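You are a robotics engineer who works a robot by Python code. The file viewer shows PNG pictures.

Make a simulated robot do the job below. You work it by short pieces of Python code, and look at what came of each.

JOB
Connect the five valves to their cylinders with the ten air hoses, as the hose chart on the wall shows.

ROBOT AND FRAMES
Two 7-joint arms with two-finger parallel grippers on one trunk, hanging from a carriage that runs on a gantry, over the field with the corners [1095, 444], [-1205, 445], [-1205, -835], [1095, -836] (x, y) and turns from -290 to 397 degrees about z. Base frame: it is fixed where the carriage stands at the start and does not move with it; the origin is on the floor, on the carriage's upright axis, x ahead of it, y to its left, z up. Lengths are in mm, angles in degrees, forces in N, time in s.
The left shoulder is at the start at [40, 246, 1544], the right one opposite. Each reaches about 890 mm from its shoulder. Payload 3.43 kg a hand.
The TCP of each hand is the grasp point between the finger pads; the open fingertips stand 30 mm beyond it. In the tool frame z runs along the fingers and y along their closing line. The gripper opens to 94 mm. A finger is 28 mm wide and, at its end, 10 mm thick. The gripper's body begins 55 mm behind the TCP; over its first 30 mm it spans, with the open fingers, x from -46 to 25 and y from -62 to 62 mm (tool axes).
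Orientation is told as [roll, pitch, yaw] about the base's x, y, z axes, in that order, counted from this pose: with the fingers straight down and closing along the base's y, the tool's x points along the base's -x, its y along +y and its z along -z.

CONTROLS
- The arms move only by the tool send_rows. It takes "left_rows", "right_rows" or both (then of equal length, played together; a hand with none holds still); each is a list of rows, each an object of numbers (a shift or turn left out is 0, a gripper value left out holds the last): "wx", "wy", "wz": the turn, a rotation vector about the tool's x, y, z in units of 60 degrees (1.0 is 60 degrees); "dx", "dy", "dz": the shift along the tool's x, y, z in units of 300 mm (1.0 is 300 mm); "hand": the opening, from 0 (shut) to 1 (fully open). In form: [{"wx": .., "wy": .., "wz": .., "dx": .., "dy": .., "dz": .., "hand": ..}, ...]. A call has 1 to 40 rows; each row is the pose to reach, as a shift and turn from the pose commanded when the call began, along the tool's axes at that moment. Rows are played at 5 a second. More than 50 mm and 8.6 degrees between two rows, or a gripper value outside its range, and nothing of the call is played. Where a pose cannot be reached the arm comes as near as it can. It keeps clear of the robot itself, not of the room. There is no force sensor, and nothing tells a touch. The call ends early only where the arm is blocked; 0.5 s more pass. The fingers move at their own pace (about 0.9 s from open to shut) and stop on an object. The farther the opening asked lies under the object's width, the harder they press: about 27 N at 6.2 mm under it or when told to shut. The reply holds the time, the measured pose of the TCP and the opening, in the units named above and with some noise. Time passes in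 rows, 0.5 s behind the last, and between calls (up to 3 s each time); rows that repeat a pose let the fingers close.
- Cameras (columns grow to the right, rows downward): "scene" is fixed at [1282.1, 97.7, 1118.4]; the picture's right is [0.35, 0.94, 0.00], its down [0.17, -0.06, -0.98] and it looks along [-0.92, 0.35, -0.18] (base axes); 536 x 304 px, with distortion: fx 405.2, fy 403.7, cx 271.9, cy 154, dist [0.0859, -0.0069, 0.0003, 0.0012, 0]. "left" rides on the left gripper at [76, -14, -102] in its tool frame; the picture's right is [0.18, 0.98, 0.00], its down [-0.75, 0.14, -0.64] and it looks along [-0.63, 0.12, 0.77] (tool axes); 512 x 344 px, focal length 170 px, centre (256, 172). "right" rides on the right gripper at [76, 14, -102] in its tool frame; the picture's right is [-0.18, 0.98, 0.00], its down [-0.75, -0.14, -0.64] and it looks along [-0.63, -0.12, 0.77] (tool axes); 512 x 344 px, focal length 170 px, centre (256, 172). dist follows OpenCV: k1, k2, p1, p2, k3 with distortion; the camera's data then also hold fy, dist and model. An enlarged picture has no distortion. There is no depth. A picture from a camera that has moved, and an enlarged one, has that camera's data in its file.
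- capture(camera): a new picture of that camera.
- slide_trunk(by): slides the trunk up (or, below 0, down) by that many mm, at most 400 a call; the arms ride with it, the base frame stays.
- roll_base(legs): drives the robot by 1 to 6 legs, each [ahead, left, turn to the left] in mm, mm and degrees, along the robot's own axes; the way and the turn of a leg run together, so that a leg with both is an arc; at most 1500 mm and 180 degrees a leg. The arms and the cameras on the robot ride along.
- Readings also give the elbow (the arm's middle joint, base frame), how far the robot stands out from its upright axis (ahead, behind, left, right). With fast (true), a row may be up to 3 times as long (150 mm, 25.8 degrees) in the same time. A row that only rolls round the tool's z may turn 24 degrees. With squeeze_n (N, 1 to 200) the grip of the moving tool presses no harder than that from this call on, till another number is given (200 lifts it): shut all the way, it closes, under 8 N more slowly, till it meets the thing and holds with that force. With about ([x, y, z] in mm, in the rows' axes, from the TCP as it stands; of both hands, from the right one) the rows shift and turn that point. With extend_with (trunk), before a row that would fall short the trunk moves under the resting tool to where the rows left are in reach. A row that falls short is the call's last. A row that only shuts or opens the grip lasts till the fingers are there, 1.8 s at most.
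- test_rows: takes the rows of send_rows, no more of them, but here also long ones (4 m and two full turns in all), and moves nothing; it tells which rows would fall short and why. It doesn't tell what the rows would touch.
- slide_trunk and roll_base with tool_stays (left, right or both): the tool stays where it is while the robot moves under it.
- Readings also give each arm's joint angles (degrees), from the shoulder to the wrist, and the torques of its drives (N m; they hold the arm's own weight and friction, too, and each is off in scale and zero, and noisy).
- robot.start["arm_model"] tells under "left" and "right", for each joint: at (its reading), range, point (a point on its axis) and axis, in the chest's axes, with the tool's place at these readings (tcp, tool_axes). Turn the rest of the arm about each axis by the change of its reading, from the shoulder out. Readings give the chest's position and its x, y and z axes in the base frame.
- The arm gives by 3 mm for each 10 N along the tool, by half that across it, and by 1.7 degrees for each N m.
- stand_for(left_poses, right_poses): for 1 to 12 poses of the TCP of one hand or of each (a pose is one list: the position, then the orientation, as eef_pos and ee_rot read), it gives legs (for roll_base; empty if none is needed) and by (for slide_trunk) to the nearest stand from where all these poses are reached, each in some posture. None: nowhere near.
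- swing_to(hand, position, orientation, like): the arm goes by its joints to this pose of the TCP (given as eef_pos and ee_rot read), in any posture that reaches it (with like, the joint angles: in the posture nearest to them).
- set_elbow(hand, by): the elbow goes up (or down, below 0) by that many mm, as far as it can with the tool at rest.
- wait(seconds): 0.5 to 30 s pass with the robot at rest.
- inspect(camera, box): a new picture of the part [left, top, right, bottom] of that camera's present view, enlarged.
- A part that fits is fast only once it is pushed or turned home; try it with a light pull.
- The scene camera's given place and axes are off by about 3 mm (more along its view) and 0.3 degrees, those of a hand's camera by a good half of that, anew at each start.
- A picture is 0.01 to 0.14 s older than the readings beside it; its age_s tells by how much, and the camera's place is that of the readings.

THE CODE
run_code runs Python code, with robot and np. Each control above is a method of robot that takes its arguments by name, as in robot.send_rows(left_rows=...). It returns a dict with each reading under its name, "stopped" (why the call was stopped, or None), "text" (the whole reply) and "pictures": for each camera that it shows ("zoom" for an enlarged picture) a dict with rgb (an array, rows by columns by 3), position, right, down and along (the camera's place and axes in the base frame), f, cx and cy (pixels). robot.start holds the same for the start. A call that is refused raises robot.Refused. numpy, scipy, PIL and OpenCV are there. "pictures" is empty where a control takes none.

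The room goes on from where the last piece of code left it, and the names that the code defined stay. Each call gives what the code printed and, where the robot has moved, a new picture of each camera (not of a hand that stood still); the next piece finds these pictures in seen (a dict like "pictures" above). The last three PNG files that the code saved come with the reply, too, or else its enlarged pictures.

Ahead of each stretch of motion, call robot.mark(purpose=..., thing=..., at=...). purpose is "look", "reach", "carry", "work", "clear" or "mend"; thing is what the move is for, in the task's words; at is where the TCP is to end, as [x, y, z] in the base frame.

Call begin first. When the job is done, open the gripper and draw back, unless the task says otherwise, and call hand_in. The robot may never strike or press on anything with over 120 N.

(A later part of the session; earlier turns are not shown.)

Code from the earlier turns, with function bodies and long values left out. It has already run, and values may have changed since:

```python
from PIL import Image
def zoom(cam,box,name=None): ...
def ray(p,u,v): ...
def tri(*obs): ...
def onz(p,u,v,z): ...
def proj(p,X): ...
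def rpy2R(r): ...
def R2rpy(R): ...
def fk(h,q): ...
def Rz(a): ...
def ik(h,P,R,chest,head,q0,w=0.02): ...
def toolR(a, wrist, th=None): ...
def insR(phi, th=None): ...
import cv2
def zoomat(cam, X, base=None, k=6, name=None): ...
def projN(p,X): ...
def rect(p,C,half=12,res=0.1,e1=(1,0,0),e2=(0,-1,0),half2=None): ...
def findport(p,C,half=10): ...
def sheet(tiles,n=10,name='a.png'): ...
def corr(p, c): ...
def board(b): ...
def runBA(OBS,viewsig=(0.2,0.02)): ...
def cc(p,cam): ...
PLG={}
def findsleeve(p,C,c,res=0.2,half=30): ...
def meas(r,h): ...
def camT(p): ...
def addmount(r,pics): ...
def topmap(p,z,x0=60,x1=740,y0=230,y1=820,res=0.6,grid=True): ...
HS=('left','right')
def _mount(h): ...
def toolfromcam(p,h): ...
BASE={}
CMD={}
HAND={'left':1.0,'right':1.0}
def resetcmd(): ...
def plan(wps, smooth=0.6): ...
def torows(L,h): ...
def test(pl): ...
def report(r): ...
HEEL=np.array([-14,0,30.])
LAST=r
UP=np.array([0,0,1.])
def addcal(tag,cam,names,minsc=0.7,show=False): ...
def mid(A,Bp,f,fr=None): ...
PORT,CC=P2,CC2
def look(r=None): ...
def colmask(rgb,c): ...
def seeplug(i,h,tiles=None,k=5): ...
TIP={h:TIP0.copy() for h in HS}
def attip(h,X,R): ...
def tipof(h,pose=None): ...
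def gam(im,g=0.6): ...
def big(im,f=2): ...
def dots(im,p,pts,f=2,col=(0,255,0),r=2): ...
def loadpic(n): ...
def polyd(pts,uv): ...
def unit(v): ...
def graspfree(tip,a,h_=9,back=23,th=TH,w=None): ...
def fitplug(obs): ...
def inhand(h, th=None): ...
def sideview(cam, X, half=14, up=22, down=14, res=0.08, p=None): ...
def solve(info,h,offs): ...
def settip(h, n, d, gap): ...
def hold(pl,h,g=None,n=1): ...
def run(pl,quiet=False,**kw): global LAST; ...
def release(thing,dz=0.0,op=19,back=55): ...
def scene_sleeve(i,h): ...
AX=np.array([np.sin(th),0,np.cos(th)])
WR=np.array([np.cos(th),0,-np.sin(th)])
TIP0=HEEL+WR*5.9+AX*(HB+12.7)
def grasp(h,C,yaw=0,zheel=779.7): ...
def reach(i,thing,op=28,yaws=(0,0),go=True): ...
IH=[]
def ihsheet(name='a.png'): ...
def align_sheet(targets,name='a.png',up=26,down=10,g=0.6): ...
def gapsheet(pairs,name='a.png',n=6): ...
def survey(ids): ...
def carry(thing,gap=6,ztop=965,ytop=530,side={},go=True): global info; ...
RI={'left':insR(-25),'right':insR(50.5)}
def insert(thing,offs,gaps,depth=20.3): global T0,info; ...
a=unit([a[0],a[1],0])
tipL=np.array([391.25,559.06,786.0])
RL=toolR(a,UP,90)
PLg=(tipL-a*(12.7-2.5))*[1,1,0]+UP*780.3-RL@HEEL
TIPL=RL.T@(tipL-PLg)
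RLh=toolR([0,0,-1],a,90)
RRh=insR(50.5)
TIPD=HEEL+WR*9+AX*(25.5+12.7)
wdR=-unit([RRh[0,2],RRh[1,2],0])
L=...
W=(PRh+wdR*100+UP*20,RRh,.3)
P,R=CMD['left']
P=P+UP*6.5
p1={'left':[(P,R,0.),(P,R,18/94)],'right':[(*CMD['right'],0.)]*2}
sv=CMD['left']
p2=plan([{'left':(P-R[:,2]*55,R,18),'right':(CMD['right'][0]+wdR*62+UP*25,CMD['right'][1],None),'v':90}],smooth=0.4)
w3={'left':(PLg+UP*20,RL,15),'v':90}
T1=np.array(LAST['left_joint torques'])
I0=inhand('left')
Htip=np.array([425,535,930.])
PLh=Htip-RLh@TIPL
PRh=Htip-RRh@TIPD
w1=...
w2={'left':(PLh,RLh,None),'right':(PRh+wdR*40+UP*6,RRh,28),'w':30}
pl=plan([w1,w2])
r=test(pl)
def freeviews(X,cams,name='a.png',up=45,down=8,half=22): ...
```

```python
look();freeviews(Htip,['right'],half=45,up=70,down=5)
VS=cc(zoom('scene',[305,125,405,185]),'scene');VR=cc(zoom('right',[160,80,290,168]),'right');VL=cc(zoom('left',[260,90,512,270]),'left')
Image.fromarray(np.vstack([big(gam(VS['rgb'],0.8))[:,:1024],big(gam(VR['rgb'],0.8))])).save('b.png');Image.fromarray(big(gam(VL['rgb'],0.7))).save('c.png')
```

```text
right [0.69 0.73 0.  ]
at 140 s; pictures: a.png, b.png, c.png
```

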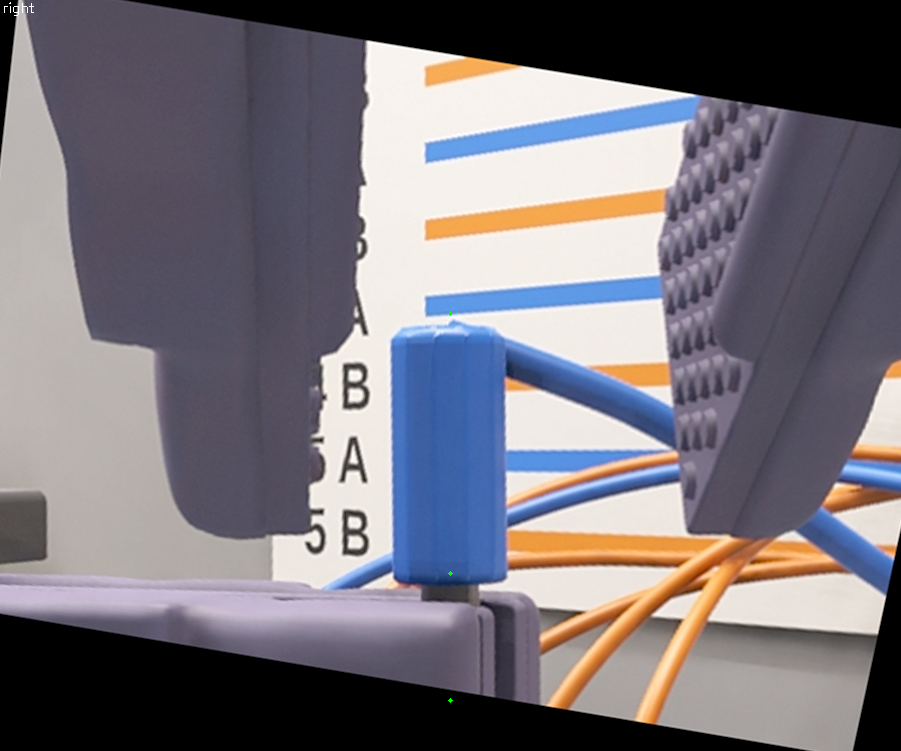

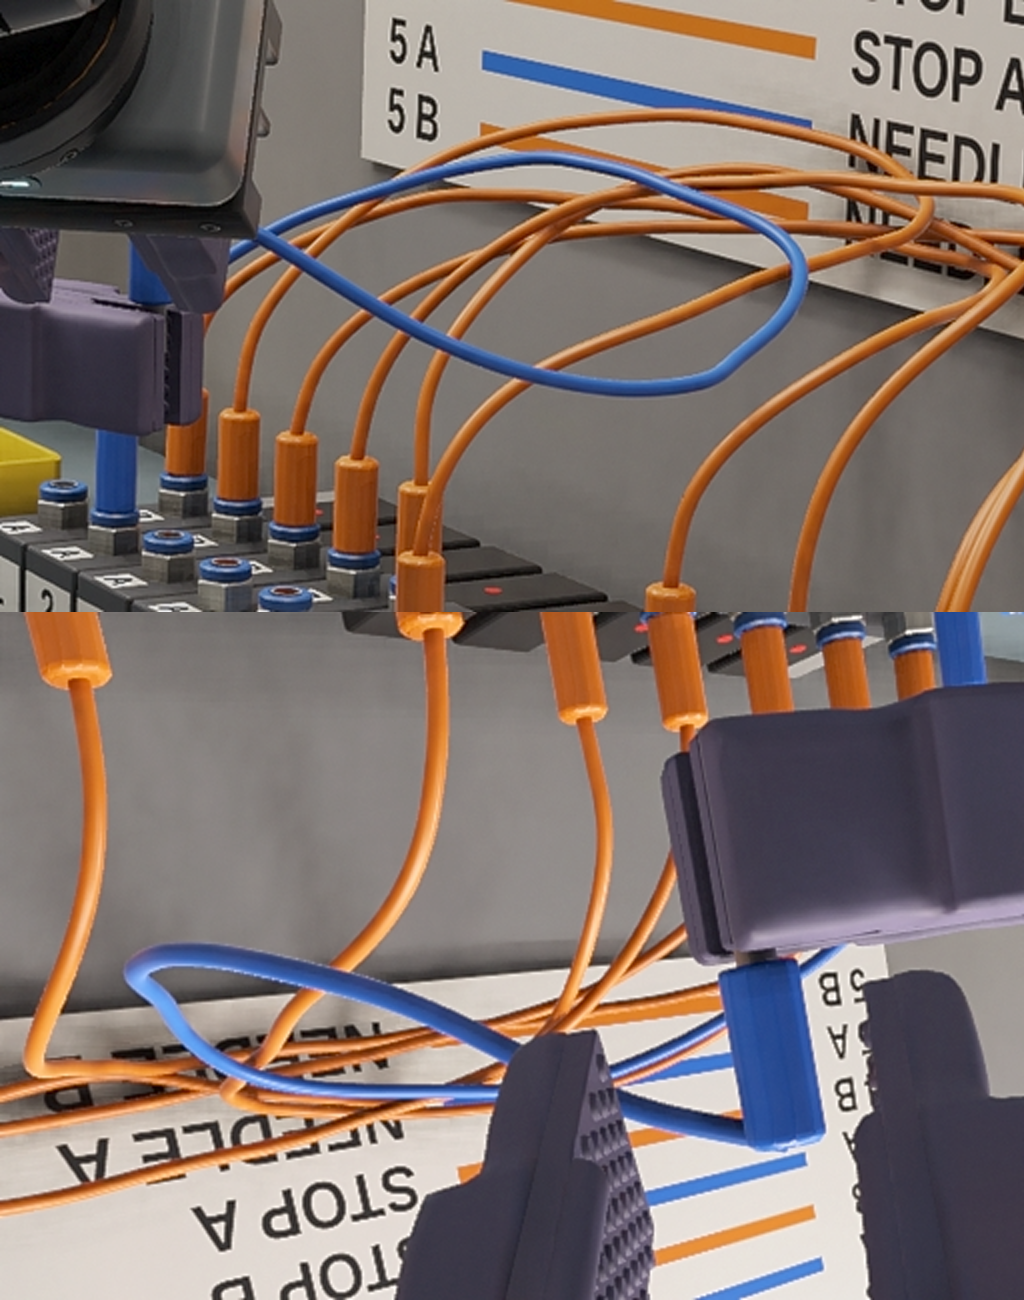

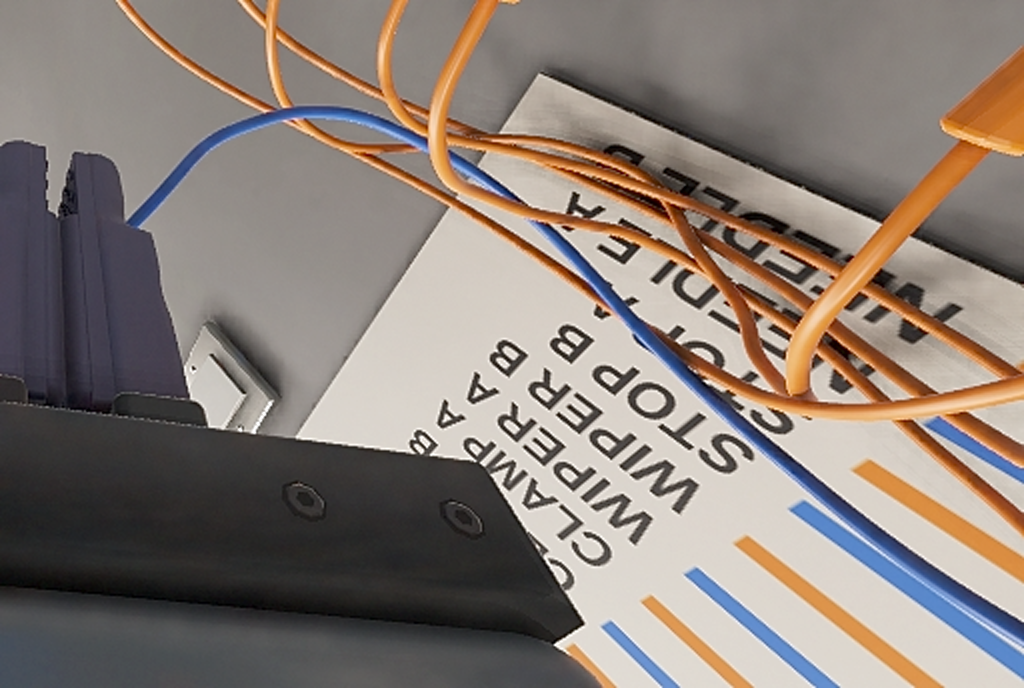

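```python
r=robot.wait(seconds=2.0);LAST=r;look(r);print(r['clock'])
VS2=cc(zoom('scene',[305,125,405,185]),'scene');VR2=cc(zoom('right',[160,80,290,168]),'right')
Image.fromarray(np.vstack([np.hstack([VS['rgb'][:,:512],VS2['rgb'][:,:512]]),np.hstack([VR['rgb'],VR2['rgb']])])).save('a.png')
```

```text
142.1
at 142 s; pictures: scene, left, a.png
```

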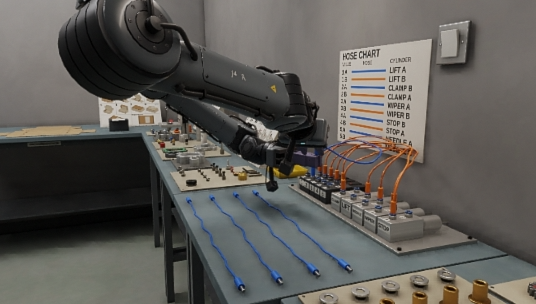

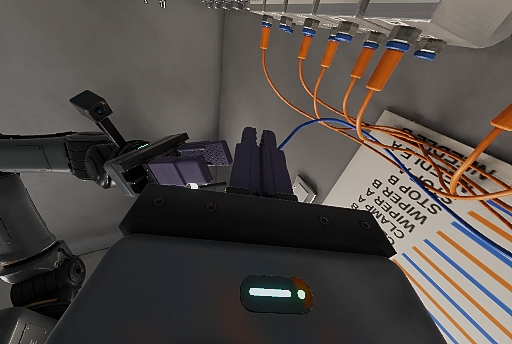

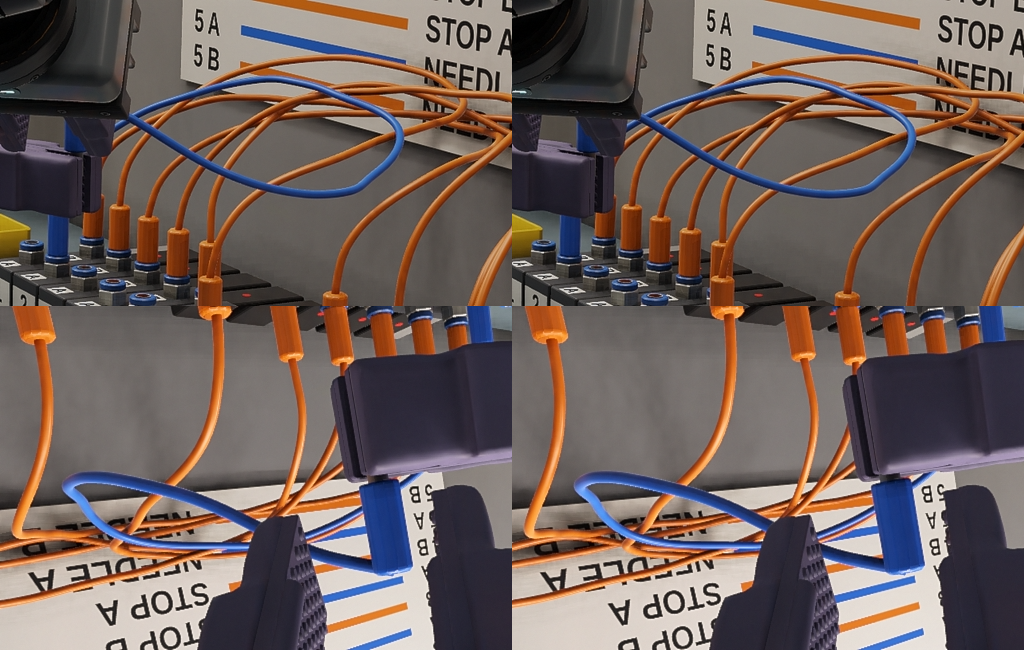

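```python
hs=np.array([(170,195),(258,238),(350,292),(450,345),(540,377),(640,388),(715,380),(775,330),(802,275),(780,235),(700,196),(620,168),(545,158),(420,176),(320,210),(240,248)])/2
hr=(np.array([(742,1135),(680,1121),(625,1103),(510,1060),(400,1013),(300,975),(200,953),(150,955),(133,975),(165,1020),(220,1065),(320,1088),(480,1092),(640,1075),(720,1030),(830,952)])-[0,612])/2
for i,uv in enumerate(hr):
    o,d=ray(VR,*uv);ts=np.arange(120,500,0.5);sub=hs[:9] if i<8 else hs[6:]
    e2=[polyd(sub,projN(VS,o+d*t)) for t in ts];j=np.argmin(e2);print(o+d*ts[j],round(e2[j],1))
for phi in (-10,0,10):
    Rr_=insR(phi);P_=Htip-Rr_@TIPD;wd=-unit([Rr_[0,2],Rr_[1,2],0])
    r=robot.test_rows(right_rows=torows([(P_+wd*45+UP*8,Rr_,.3),(P_,Rr_,.3),(P_,Rr_,0.)],'right'));print(phi,r['text'])
```

```text
[428.18 540.3  964.66] 0.0
[434.19 546.21 961.22] 0.1
[437.67 553.36 957.45] 0.0
[446.31 566.96 948.62] 0.0
[452.69 583.23 938.91] 0.0
[458.56 599.58 930.21] 0.1
[464.25 619.44 923.07] 0.0
[453.49 663.89 916.37] 0.0
[452.52 676.29 918.13] 0.1
[438.06 701.01 924.79] 0.0
[419.3  720.94 934.47] 0.2
[393.37 724.22 943.05] 0.0
[352.14 714.71 950.58] 0.0
[370.01 627.1  953.57] 0.0
[349.56 621.01 946.76] 2.4
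[227.93 689.16 925.17] 3.7
-10 every row is in reach
0 every row is in reach
10 every row is in reach
at 142 s; pictures: scene
```

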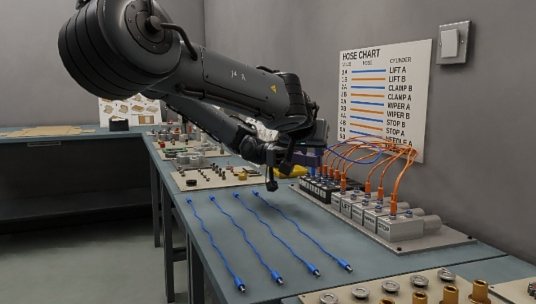

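```python
RRh=insR(-10);TIPD=HEEL+WR*8+AX*(25.3+12.7);wd=-unit([RRh[0,2],RRh[1,2],0])
PRh=Htip-RRh@TIPD
def arc(phi,d,dz):
    R=insR(phi);w=-unit([R[0,2],R[1,2],0]);return Htip-R@TIPD+w*d+UP*dz,R,24
pl=plan([{'right':arc(25,38,6)},{'right':arc(-10,32,4)},{'right':arc(-10,17,1),'v':50}],smooth=0.5);r=test(pl)
if 'every row' in r['text']:
    run(pl)
    tiles=[]
    for cam in ('right','scene'):
        p=cc(zoomat(cam,Htip+UP*25,BASE[cam],k=5),cam);im=big(gam(p['rgb'],0.7))[:612,:1024]
        dots(im,p,[Htip+UP*s for s in (12.7,38.7)]);dots(im,p,[CMD['right'][0]+RRh@np.array([x,y,30]) for x in(-14,14) for y in(-12,12)],col=(255,0,0));tiles.append(im)
    Image.fromarray(np.vstack(tiles)).save('a.png');freeviews(Htip,['right','scene'],'b.png',half=25)
```

```text
test: 12 rows every row is in reach
left pos [402.78 524.66 924.5 ] off [-0.13 -0.21 -1.7 ] rot off [0.09 0.09 0.23] w 4.6 q [4, 4, -9, 57, -61, 20, -24]
right pos [418.08 493.27 970.04] off [ 0.39 -0.31 -0.68] rot off [-0.12  0.06 -0.03] w 23.9 q [-17, -8, -46, 93, 56, -11, -8]
t 145.2 stopped None chest z 1453.1
right [ 0.97 -0.25  0.  ]
scene [0.46 0.89 0.  ]
at 145 s; pictures: scene, right, a.png, b.png
```

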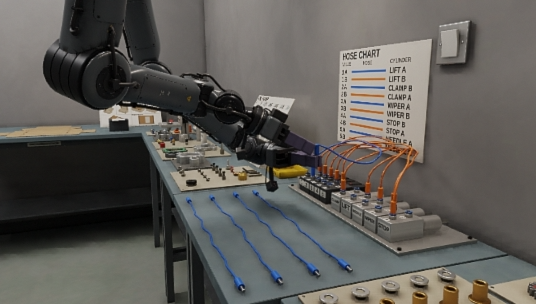

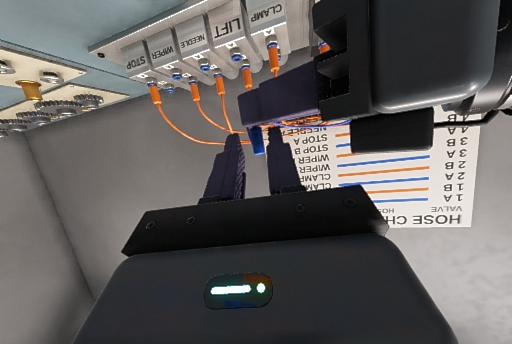

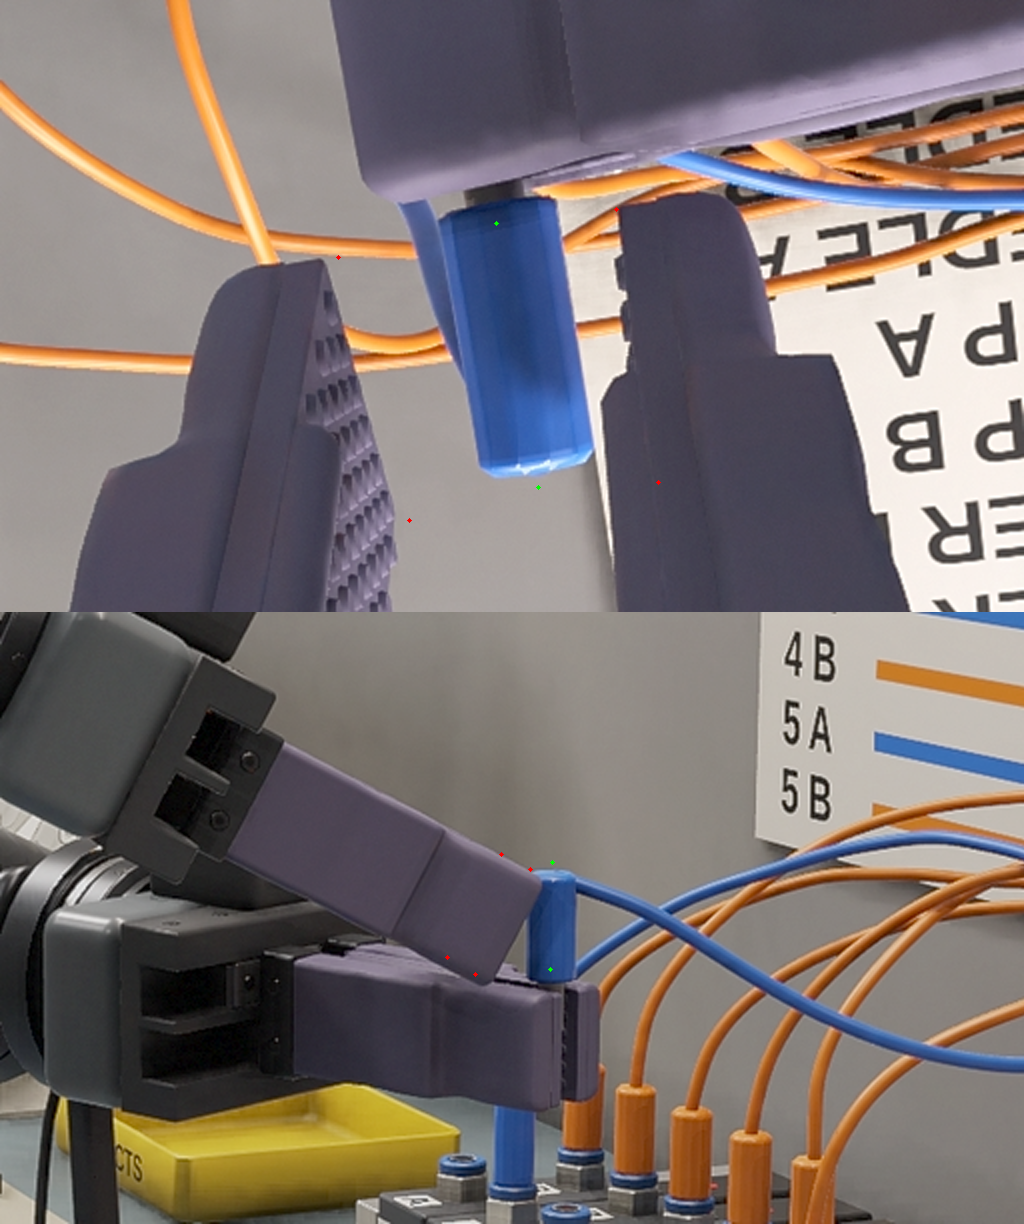

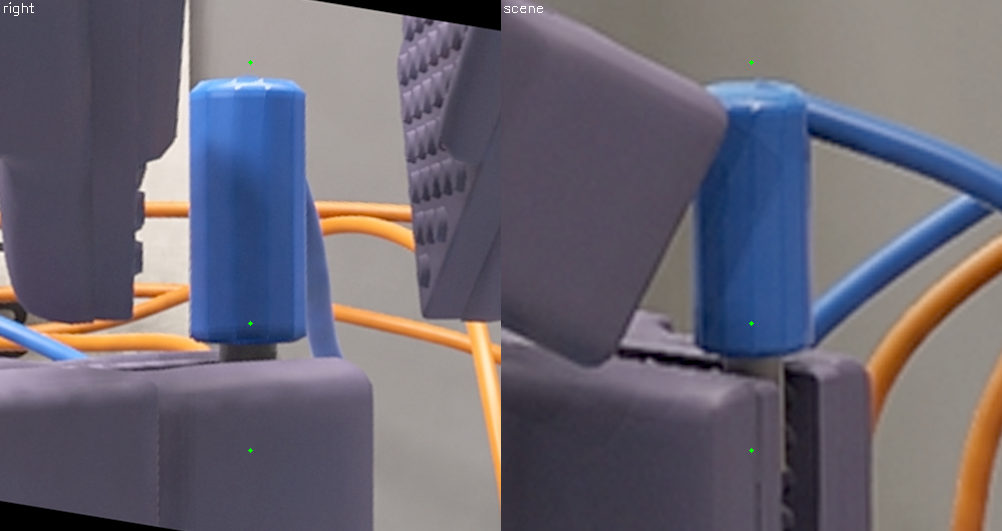

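```python
PRg=PRh+np.array([-0.8,0.2,-0.5])
pl=plan([{'right':(PRg,RRh,22),'v':40}],smooth=0.3);hold(pl,None,0)
run(pl);IH.clear();IH.append([inhand(h) for h in HS])
if LAST['right_width']>9:
    P,R=CMD['left'];robot.mark(purpose='clear',thing='pin of the blue air hose',at=[float(x) for x in P-R[:,2]*60])
    p1=[(P,R,14/94)];HAND['left']=14/94
    # left goes back to a place from which its camera sees CLAMP B
    Pv,Rv=attip('left',[255,555,880],insR(-35))[0],insR(-35)
    TIP['left']=TIP0;Pv=attip('left',[265,545,885],Rv)[0]
    p2=plan([{'left':(P-R[:,2]*45-UP*4,R,16),'v':90},{'left':(Pv,Rv,28),'v':140}],smooth=0.5);HAND['left']=0.
    pl={'left':p1+p2['left']};r=test(pl)
    if 'every row' in r['text']: run(pl)
    IH.append([inhand(h) for h in HS]);ihsheet();freeviews(Htip,['right','left','scene'],'b.png',half=25,up=60)
```

```text
left pos [402.79 524.68 924.41] off [-0.12 -0.18 -1.79] rot off [0.09 0.08 0.17] w 4.6 q [4, 4, -9, 57, -61, 20, -24]
right pos [419.69 511.27 967.61] off [-0.16  0.75 -1.61] rot off [-0.06  0.03  0.16] w 10.5 q [-15, -9, -44, 91, 55, -12, -7]
t 146.8 stopped None chest z 1453.1
test: 12 rows every row is in reach
left pos [249.37 521.95 920.98] off [-0.06 -0.8  -0.74] rot off [0.17 0.06 0.28] w 30.4 q [-20, 0, 8, 96, -39, -16, -7]
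right pos [419.74 511.27 967.54] off [-0.11  0.75 -1.68] rot off [-0.07  0.02  0.15] w 10.5 q [-15, -9, -44, 91, 55, -12, -7]
t 150.4 stopped None chest z 1453.2
right [ 0.96 -0.27  0.  ]
left [ 0.47 -0.88  0.  ]
scene [0.46 0.89 0.  ]
at 150 s; pictures: scene, right, left, a.png, b.png
```

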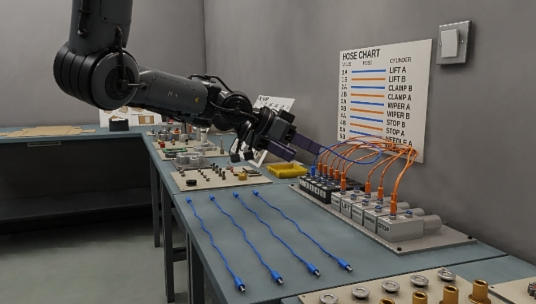

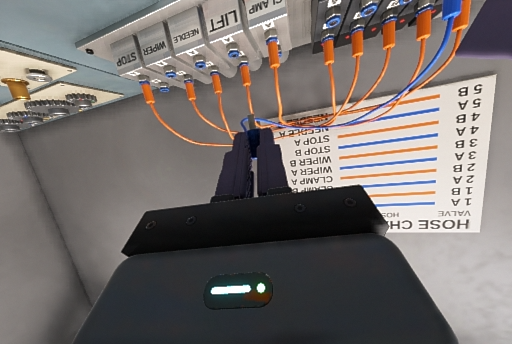

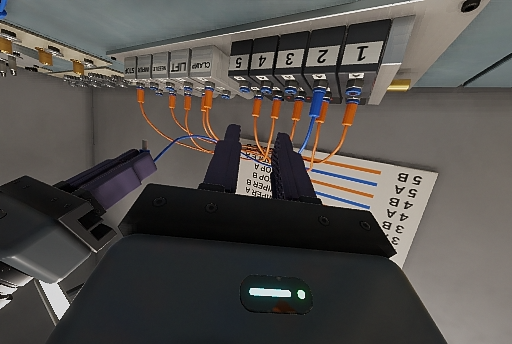

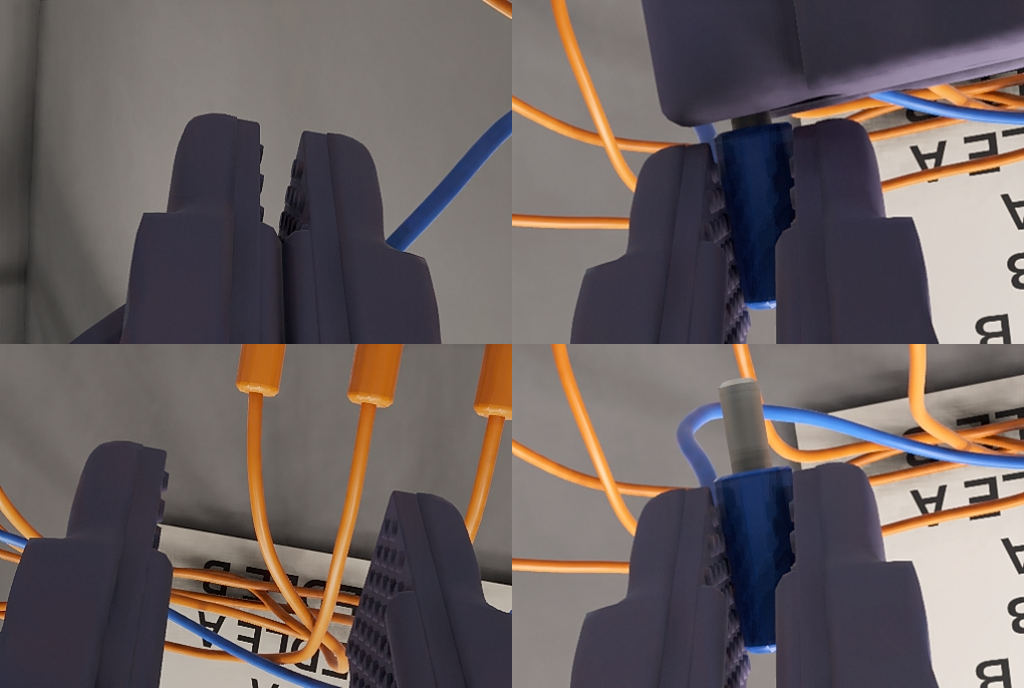

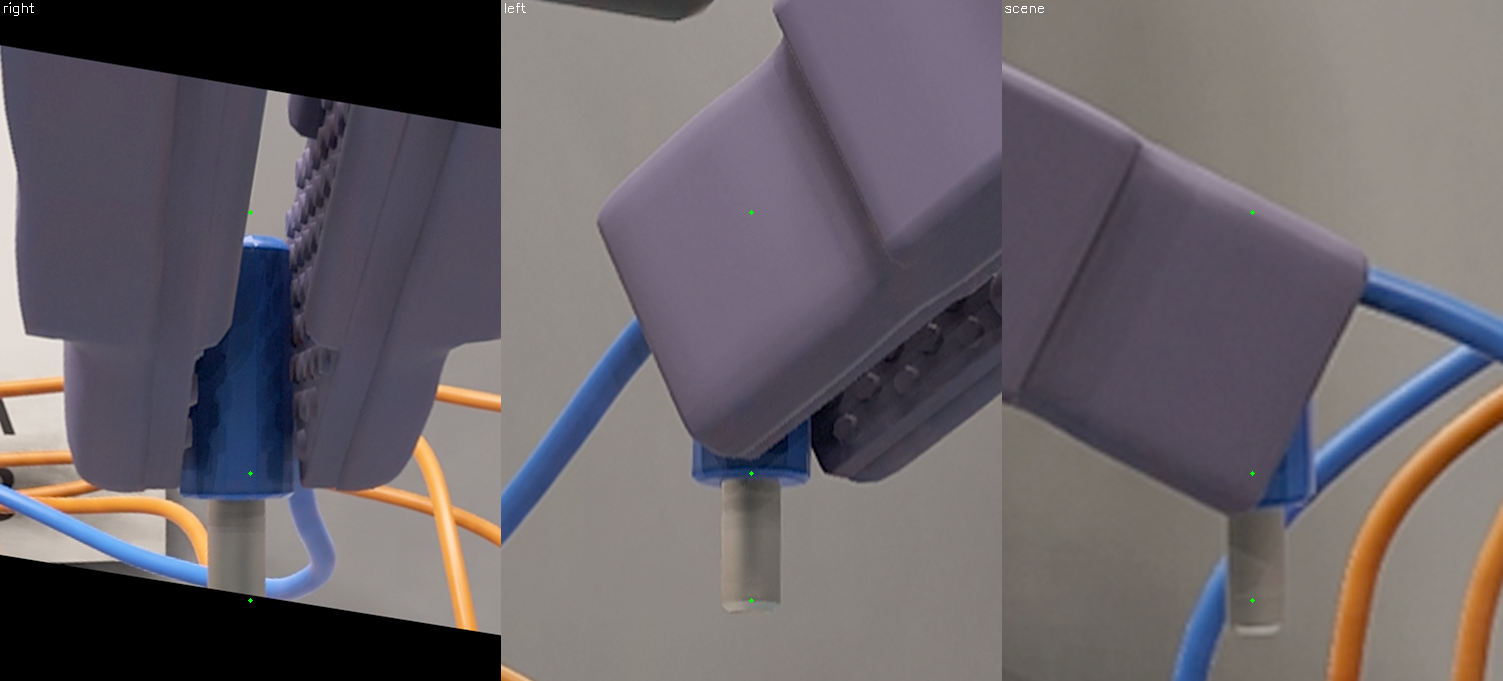

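```python
TIP['right']=CMD['right'][1].T@(Htip+np.array([-0.7,0.4,-2.2])-CMD['right'][0]);print(TIP['right'],TIPD)
robot.mark(purpose='carry',thing='blue air hose end to CLAMP B',at=[float(x) for x in attip('right',PORT['CLAMP B']+UP*6,RI['right'])[0]])
pl=plan([{'right':(*attip('right',[450,595,900],RI['right']),None),'w':28}]);r=test(pl)
if 'every row' in r['text']:
    run(pl);IH.append([inhand(h) for h in HS])
    Image.fromarray(big(gam(zoom('left',[90,70,280,198])['rgb'],0.7))[::-1,::-1]).save('a.png')
    Image.fromarray(big(gam(zoom('scene',[300,115,440,215])['rgb'],0.8))).save('b.png');ihsheet('c.png')
```

```text
[24.71 -0.06 41.76] [23.31  0.   40.78]
test: 14 rows every row is in reach
left pos [249.43 522.04 920.9 ] off [ 0.01 -0.71 -0.82] rot off [0.18 0.05 0.27] w 27.8 q [-20, 0, 8, 96, -39, -16, -7]
right pos [469.83 579.79 940.46] off [ 0.37  0.91 -0.97] rot off [ 0.04 -0.09 -0.08] w 10.5 q [6, 27, -37, 88, -22, -7, 21]
t 153.6 stopped None chest z 1453.2
at 154 s; pictures: scene, right, left, a.png, b.png, c.png
```

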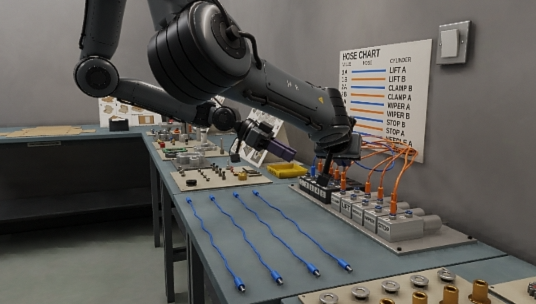

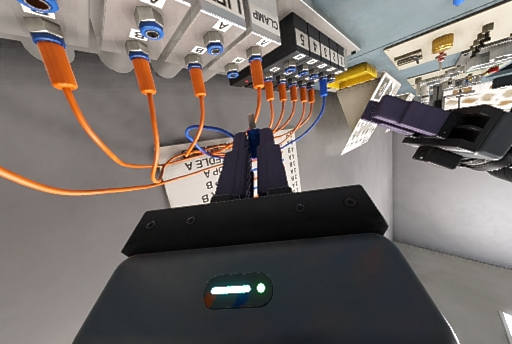

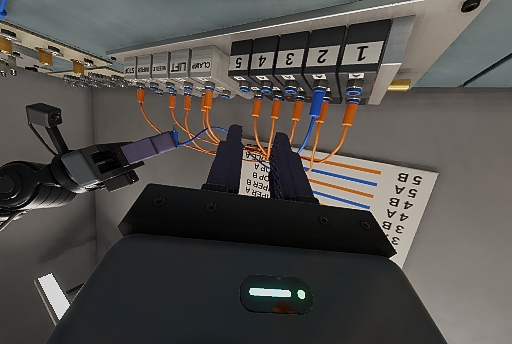

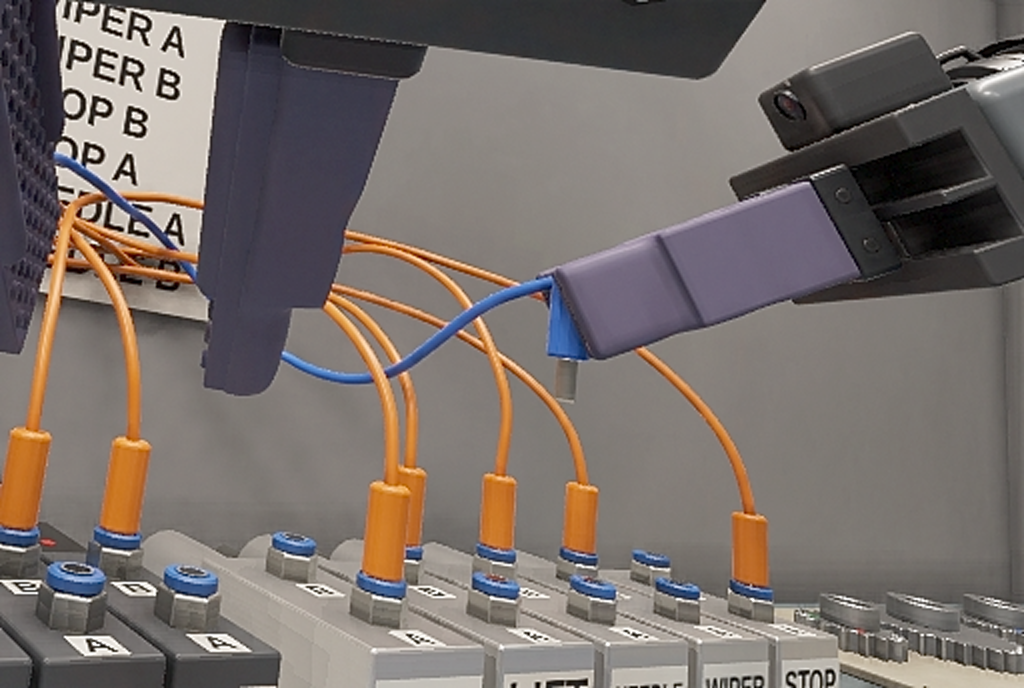

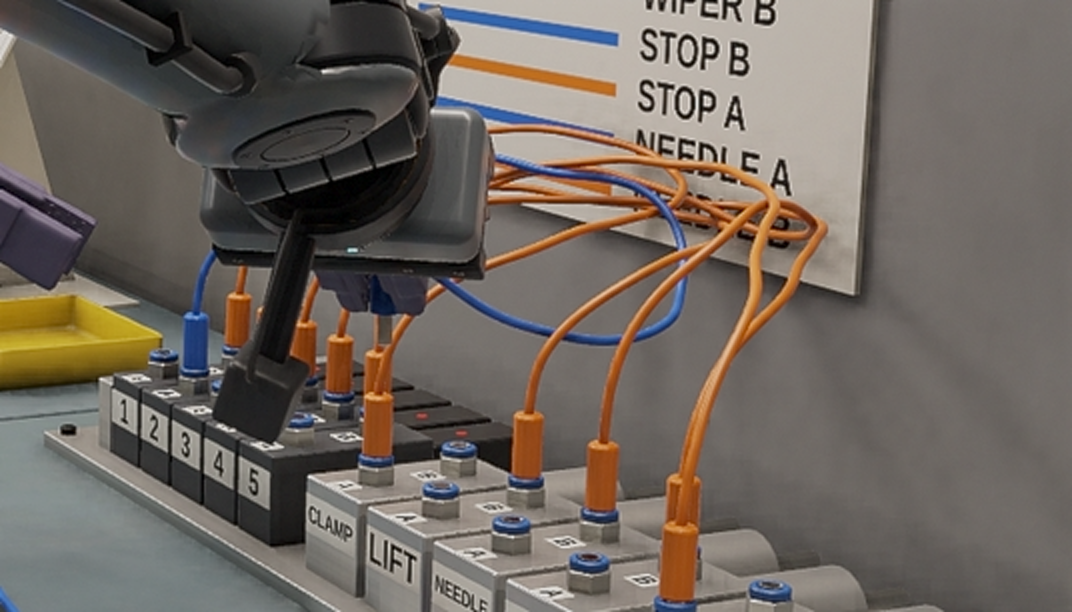

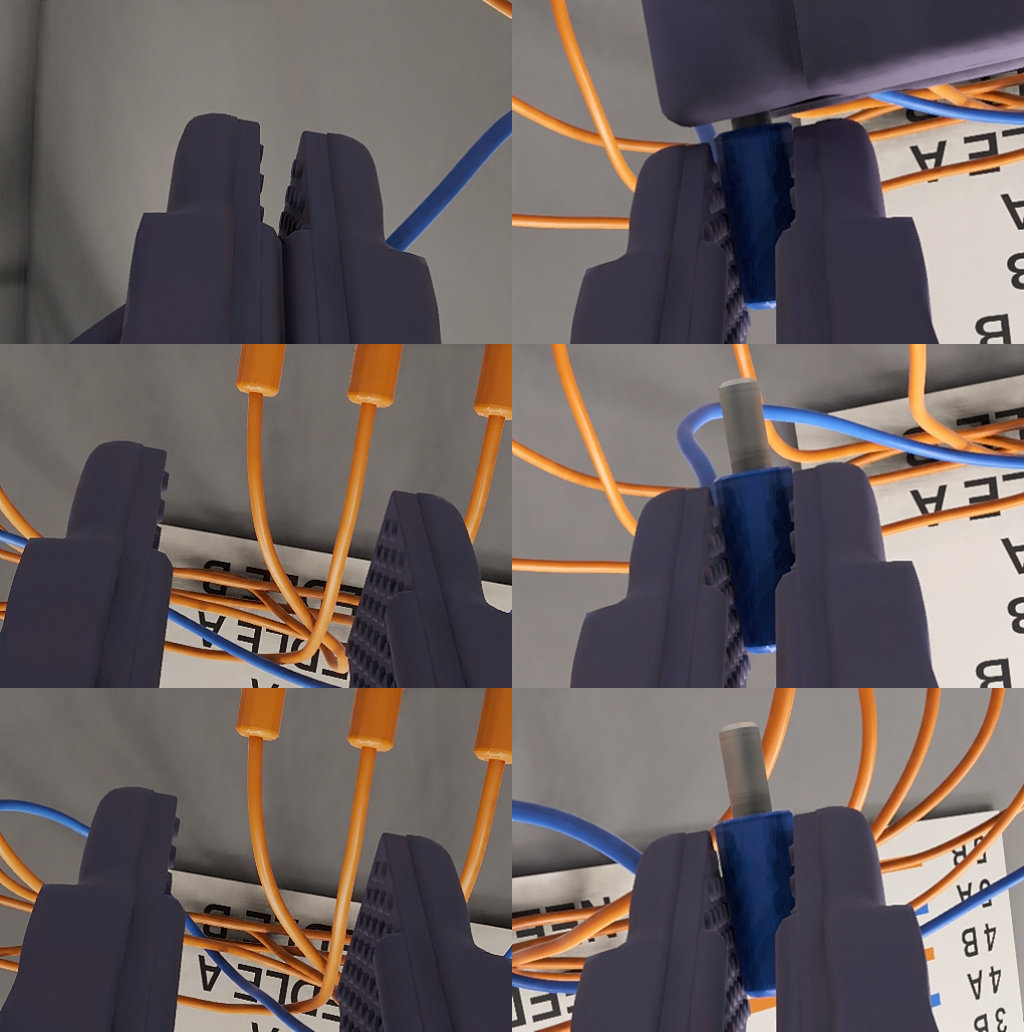

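```python
wdR=-unit([RI['right'][0,2],RI['right'][1,2],0])
pl=plan([{'right':(*attip('right',PORT['CLAMP B']+wdR*40+UP*22,RI['right']),None),'v':80},{'right':(*attip('right',PORT['CLAMP B']+UP*6,RI['right']),None),'v':50}]);r=test(pl)
if 'every row' in r['text']:
    run(pl);info=align_sheet({'right':'CLAMP B'})
    Image.fromarray(big(gam(zoom('left',[130,60,300,174])['rgb'],0.7))[::-1,::-1]).save('c.png')
    Image.fromarray(big(gam(zoom('scene',[300,125,440,225])['rgb'],0.8))).save('b.png')
```

```text
test: 11 rows every row is in reach
left pos [249.37 522.04 920.9 ] off [-0.05 -0.71 -0.82] rot off [0.18 0.05 0.27] w 27.8 q [-20, 0, 8, 96, -39, -16, -7]
right pos [426.87 643.59 888.05] off [-0.24 -0.1  -0.92] rot off [ 0.03 -0.03 -0.16] w 10.5 q [18, 15, -41, 62, -21, 1, 15]
t 156.1 stopped None chest z 1453.2
at 156 s; pictures: scene, right, a.png, c.png, b.png
```

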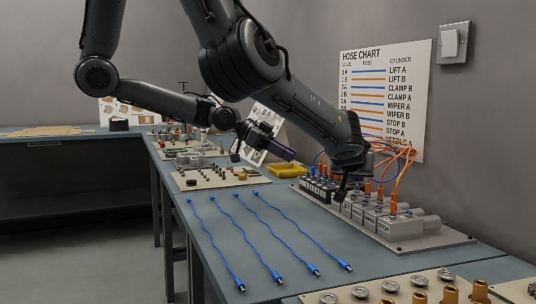

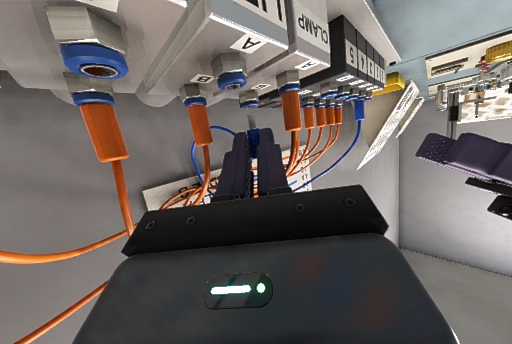

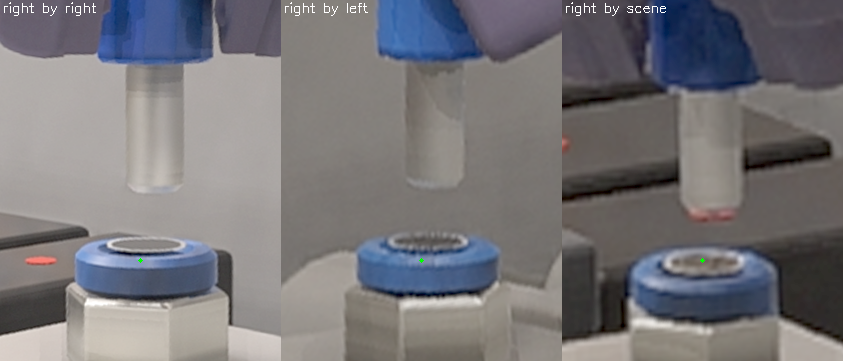

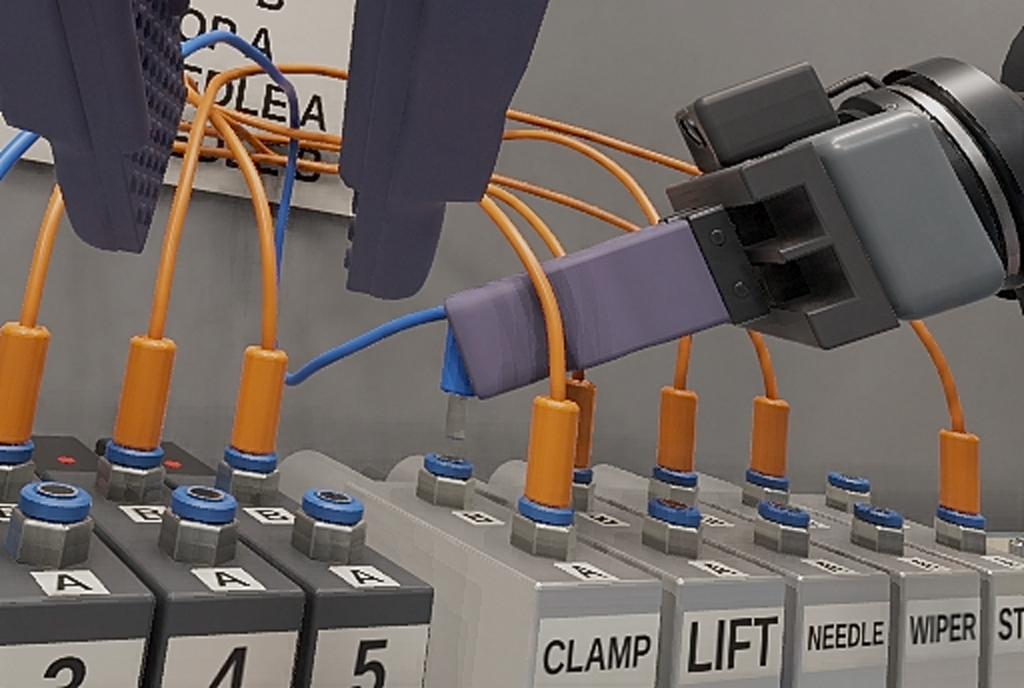

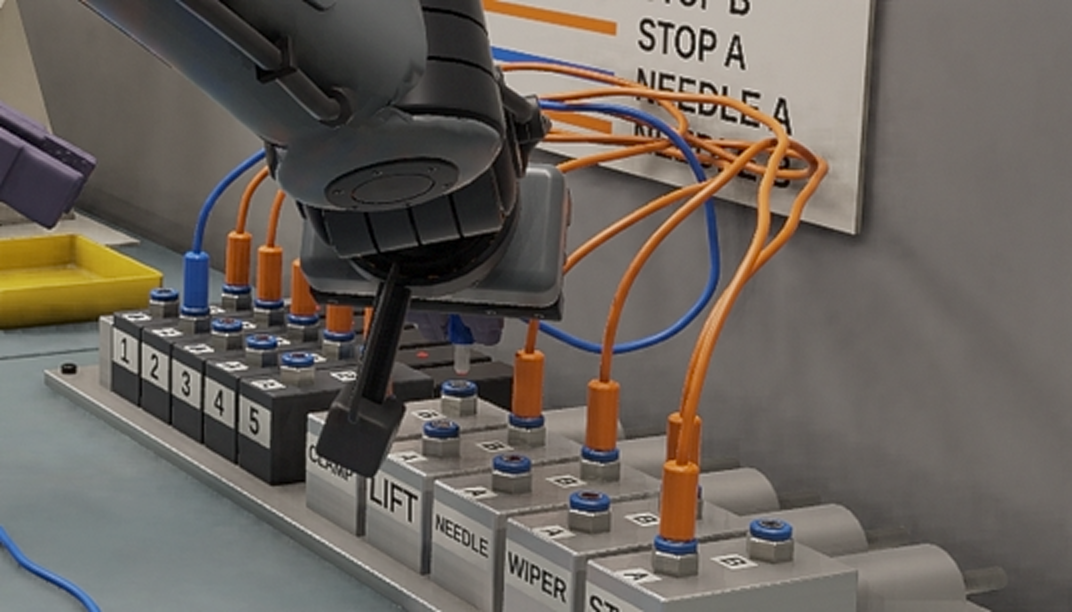

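```python
insert('push the blue hose end into CLAMP B',{'right':{'right':0.9,'left':0.7,'scene':0.7}},{'right':5.6})
```

```text
right offset [1.08 0.17] res [-0.02  0.    0.02]
right TIP-TIP0 [ 5.73 -0.88  0.09] a 5.100000000000355 w 2.6131511660489064
left pos [250.28 522.26 920.26] off [ 0.86 -0.49 -1.46] rot off [0.16 0.01 0.33] w 27.8 q [-20, 0, 8, 96, -39, -15, -8]
right pos [427.07 644.23 868.19] off [1.04 0.71 5.12] rot off [ 0.41  0.57 -0.09] w 10.5 q [20, 12, -42, 55, -21, 5, 13]
t 158.3 stopped None chest z 1453.4
right dtorque [-5.    2.02 -1.86 -5.78  0.21 -2.48 -0.07]
at 158 s; pictures: scene, right, a.png
```

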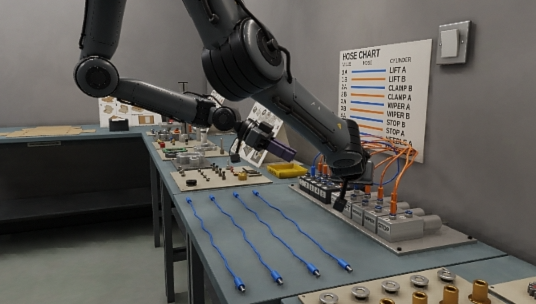

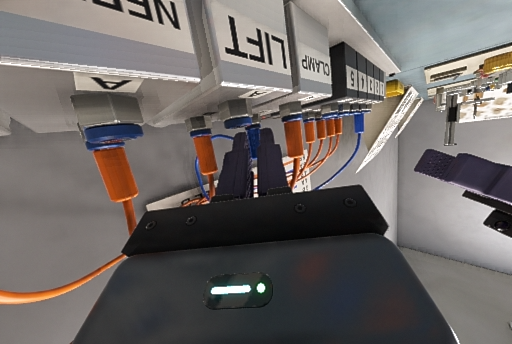

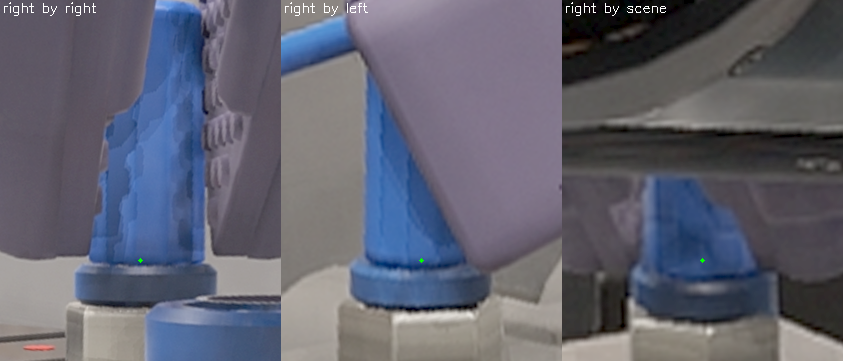

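```python
def release(thing,dz=6.5,op=18,back=55,hs=HS):
    ops=op if isinstance(op,dict) else {h:op for h in hs}
    tgt={h:(CMD[h][0]+UP*dz-CMD[h][1][:,2]*back,CMD[h][1],ops[h]) for h in hs};tgt['v']=110
    robot.mark(purpose='clear',thing=thing,at=[float(x) for x in tgt[hs[-1]][0]])
    p1={h:[(CMD[h][0]+UP*dz,CMD[h][1],HAND[h]),(CMD[h][0]+UP*dz,CMD[h][1],ops[h]/94)] for h in hs}
    sv=dict(CMD),dict(HAND)
    for h in hs: CMD[h]=p1[h][-1][:2];HAND[h]=ops[h]/94
    p2=plan([tgt],smooth=0.4)
    CMD.update(sv[0]);HAND.update(sv[1])
    return run({h:p1[h]+p2[h] for h in hs})
release('blue air hose on CLAMP B',dz=6.3,op=16,back=70,hs=('right',))
gapsheet([('CLAMP B','left'),('CLAMP B','right'),('CLAMP A','right'),('LIFT B','right'),('2A','left'),('NEEDLE B','right')],n=3)
Image.fromarray(big(gam(zoom('left',[130,60,300,174])['rgb'],0.7))[::-1,::-1]).save('c.png')
Image.fromarray(big(gam(zoom('right',[150,60,320,174])['rgb'],0.7))[::-1,::-1]).save('b.png')
```

```text
left pos [249.02 522.05 920.83] off [-0.41 -0.7  -0.9 ] rot off [0.13 0.11 0.22] w 27.8 q [-20, 0, 8, 96, -39, -16, -7]
right pos [473.38 604.63 900.62] off [-0.34  0.43 -1.61] rot off [ 0.11 -0.08  0.03] w 15.7 q [11, 23, -38, 75, -23, -1, 17]
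t 160.6 stopped None chest z 1453.2
at 161 s; pictures: scene, right, a.png, c.png, b.png
```

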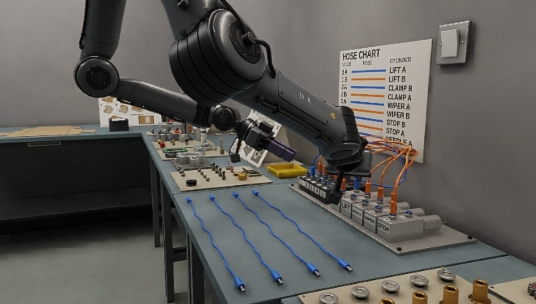

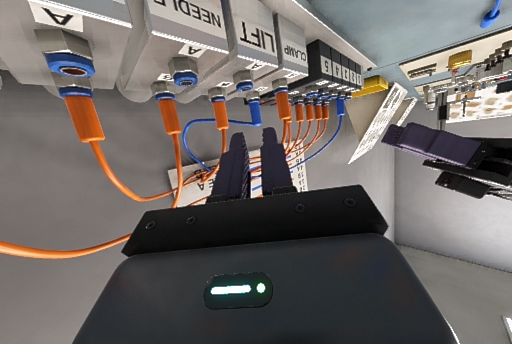

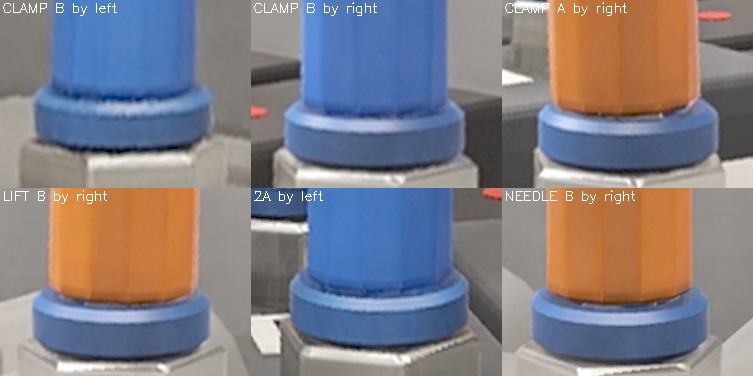

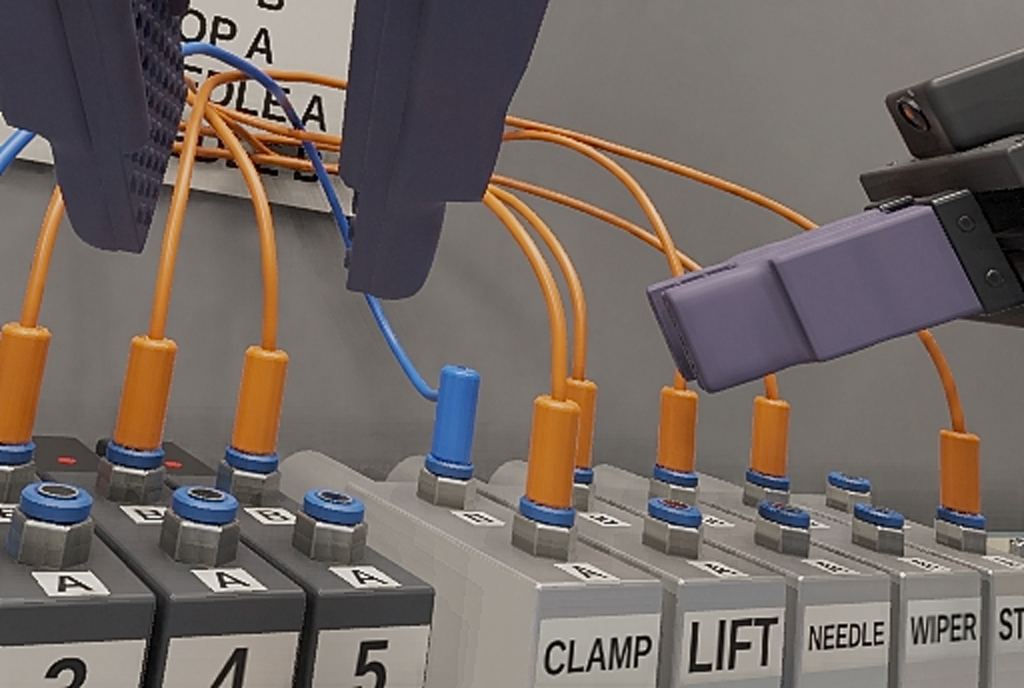

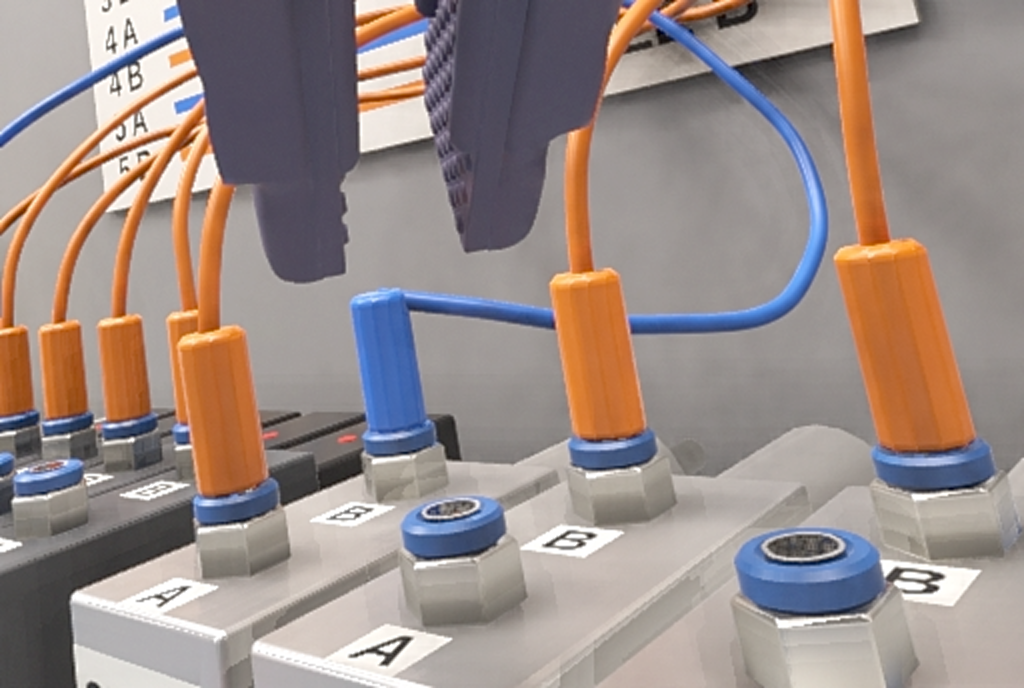

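```python
PLG[6,'left']=np.array([171.2,461.8,786]);PLG[6,'right']=np.array([677.5,462.5,786])
print([scene_sleeve(6,h) for h in HS])
reach(6,'blue air hose for valve 4A');ihsheet();survey((4,2,0))
```

```text
[(array([174.04, 461.99, 786.  ]), 691.9200000000001), (array([676.05, 462.71, 786.  ]), 511.8)]
test: 21 rows every row is in reach
left pos [182.65 461.72 813.72] off [ 0.42 -0.08  0.96] rot off [-0.08  0.19  0.16] w 10.7 q [11, 20, -44, 75, -36, -88, -13]
right pos [667.31 463.97 813.52] off [0.83 1.47 0.76] rot off [ 0.15 -0.13  0.11] w 10.7 q [43, 24, -91, 66, -74, -52, 47]
t 165.6 stopped None chest z 1453.4
left 4 [169.15 401.59] cmd [169.04 401.28] -0.2 319
left 2 [172.98 329.8 ] cmd [172.87 329.49] -2.0 391
right 4 [675.43 401.51] cmd [673.74 399.83] -0.1 322
right 2 [678.87 330.87] cmd [677.17 329.19] 0.5 394
at 166 s; pictures: scene, right, left, a.png
```

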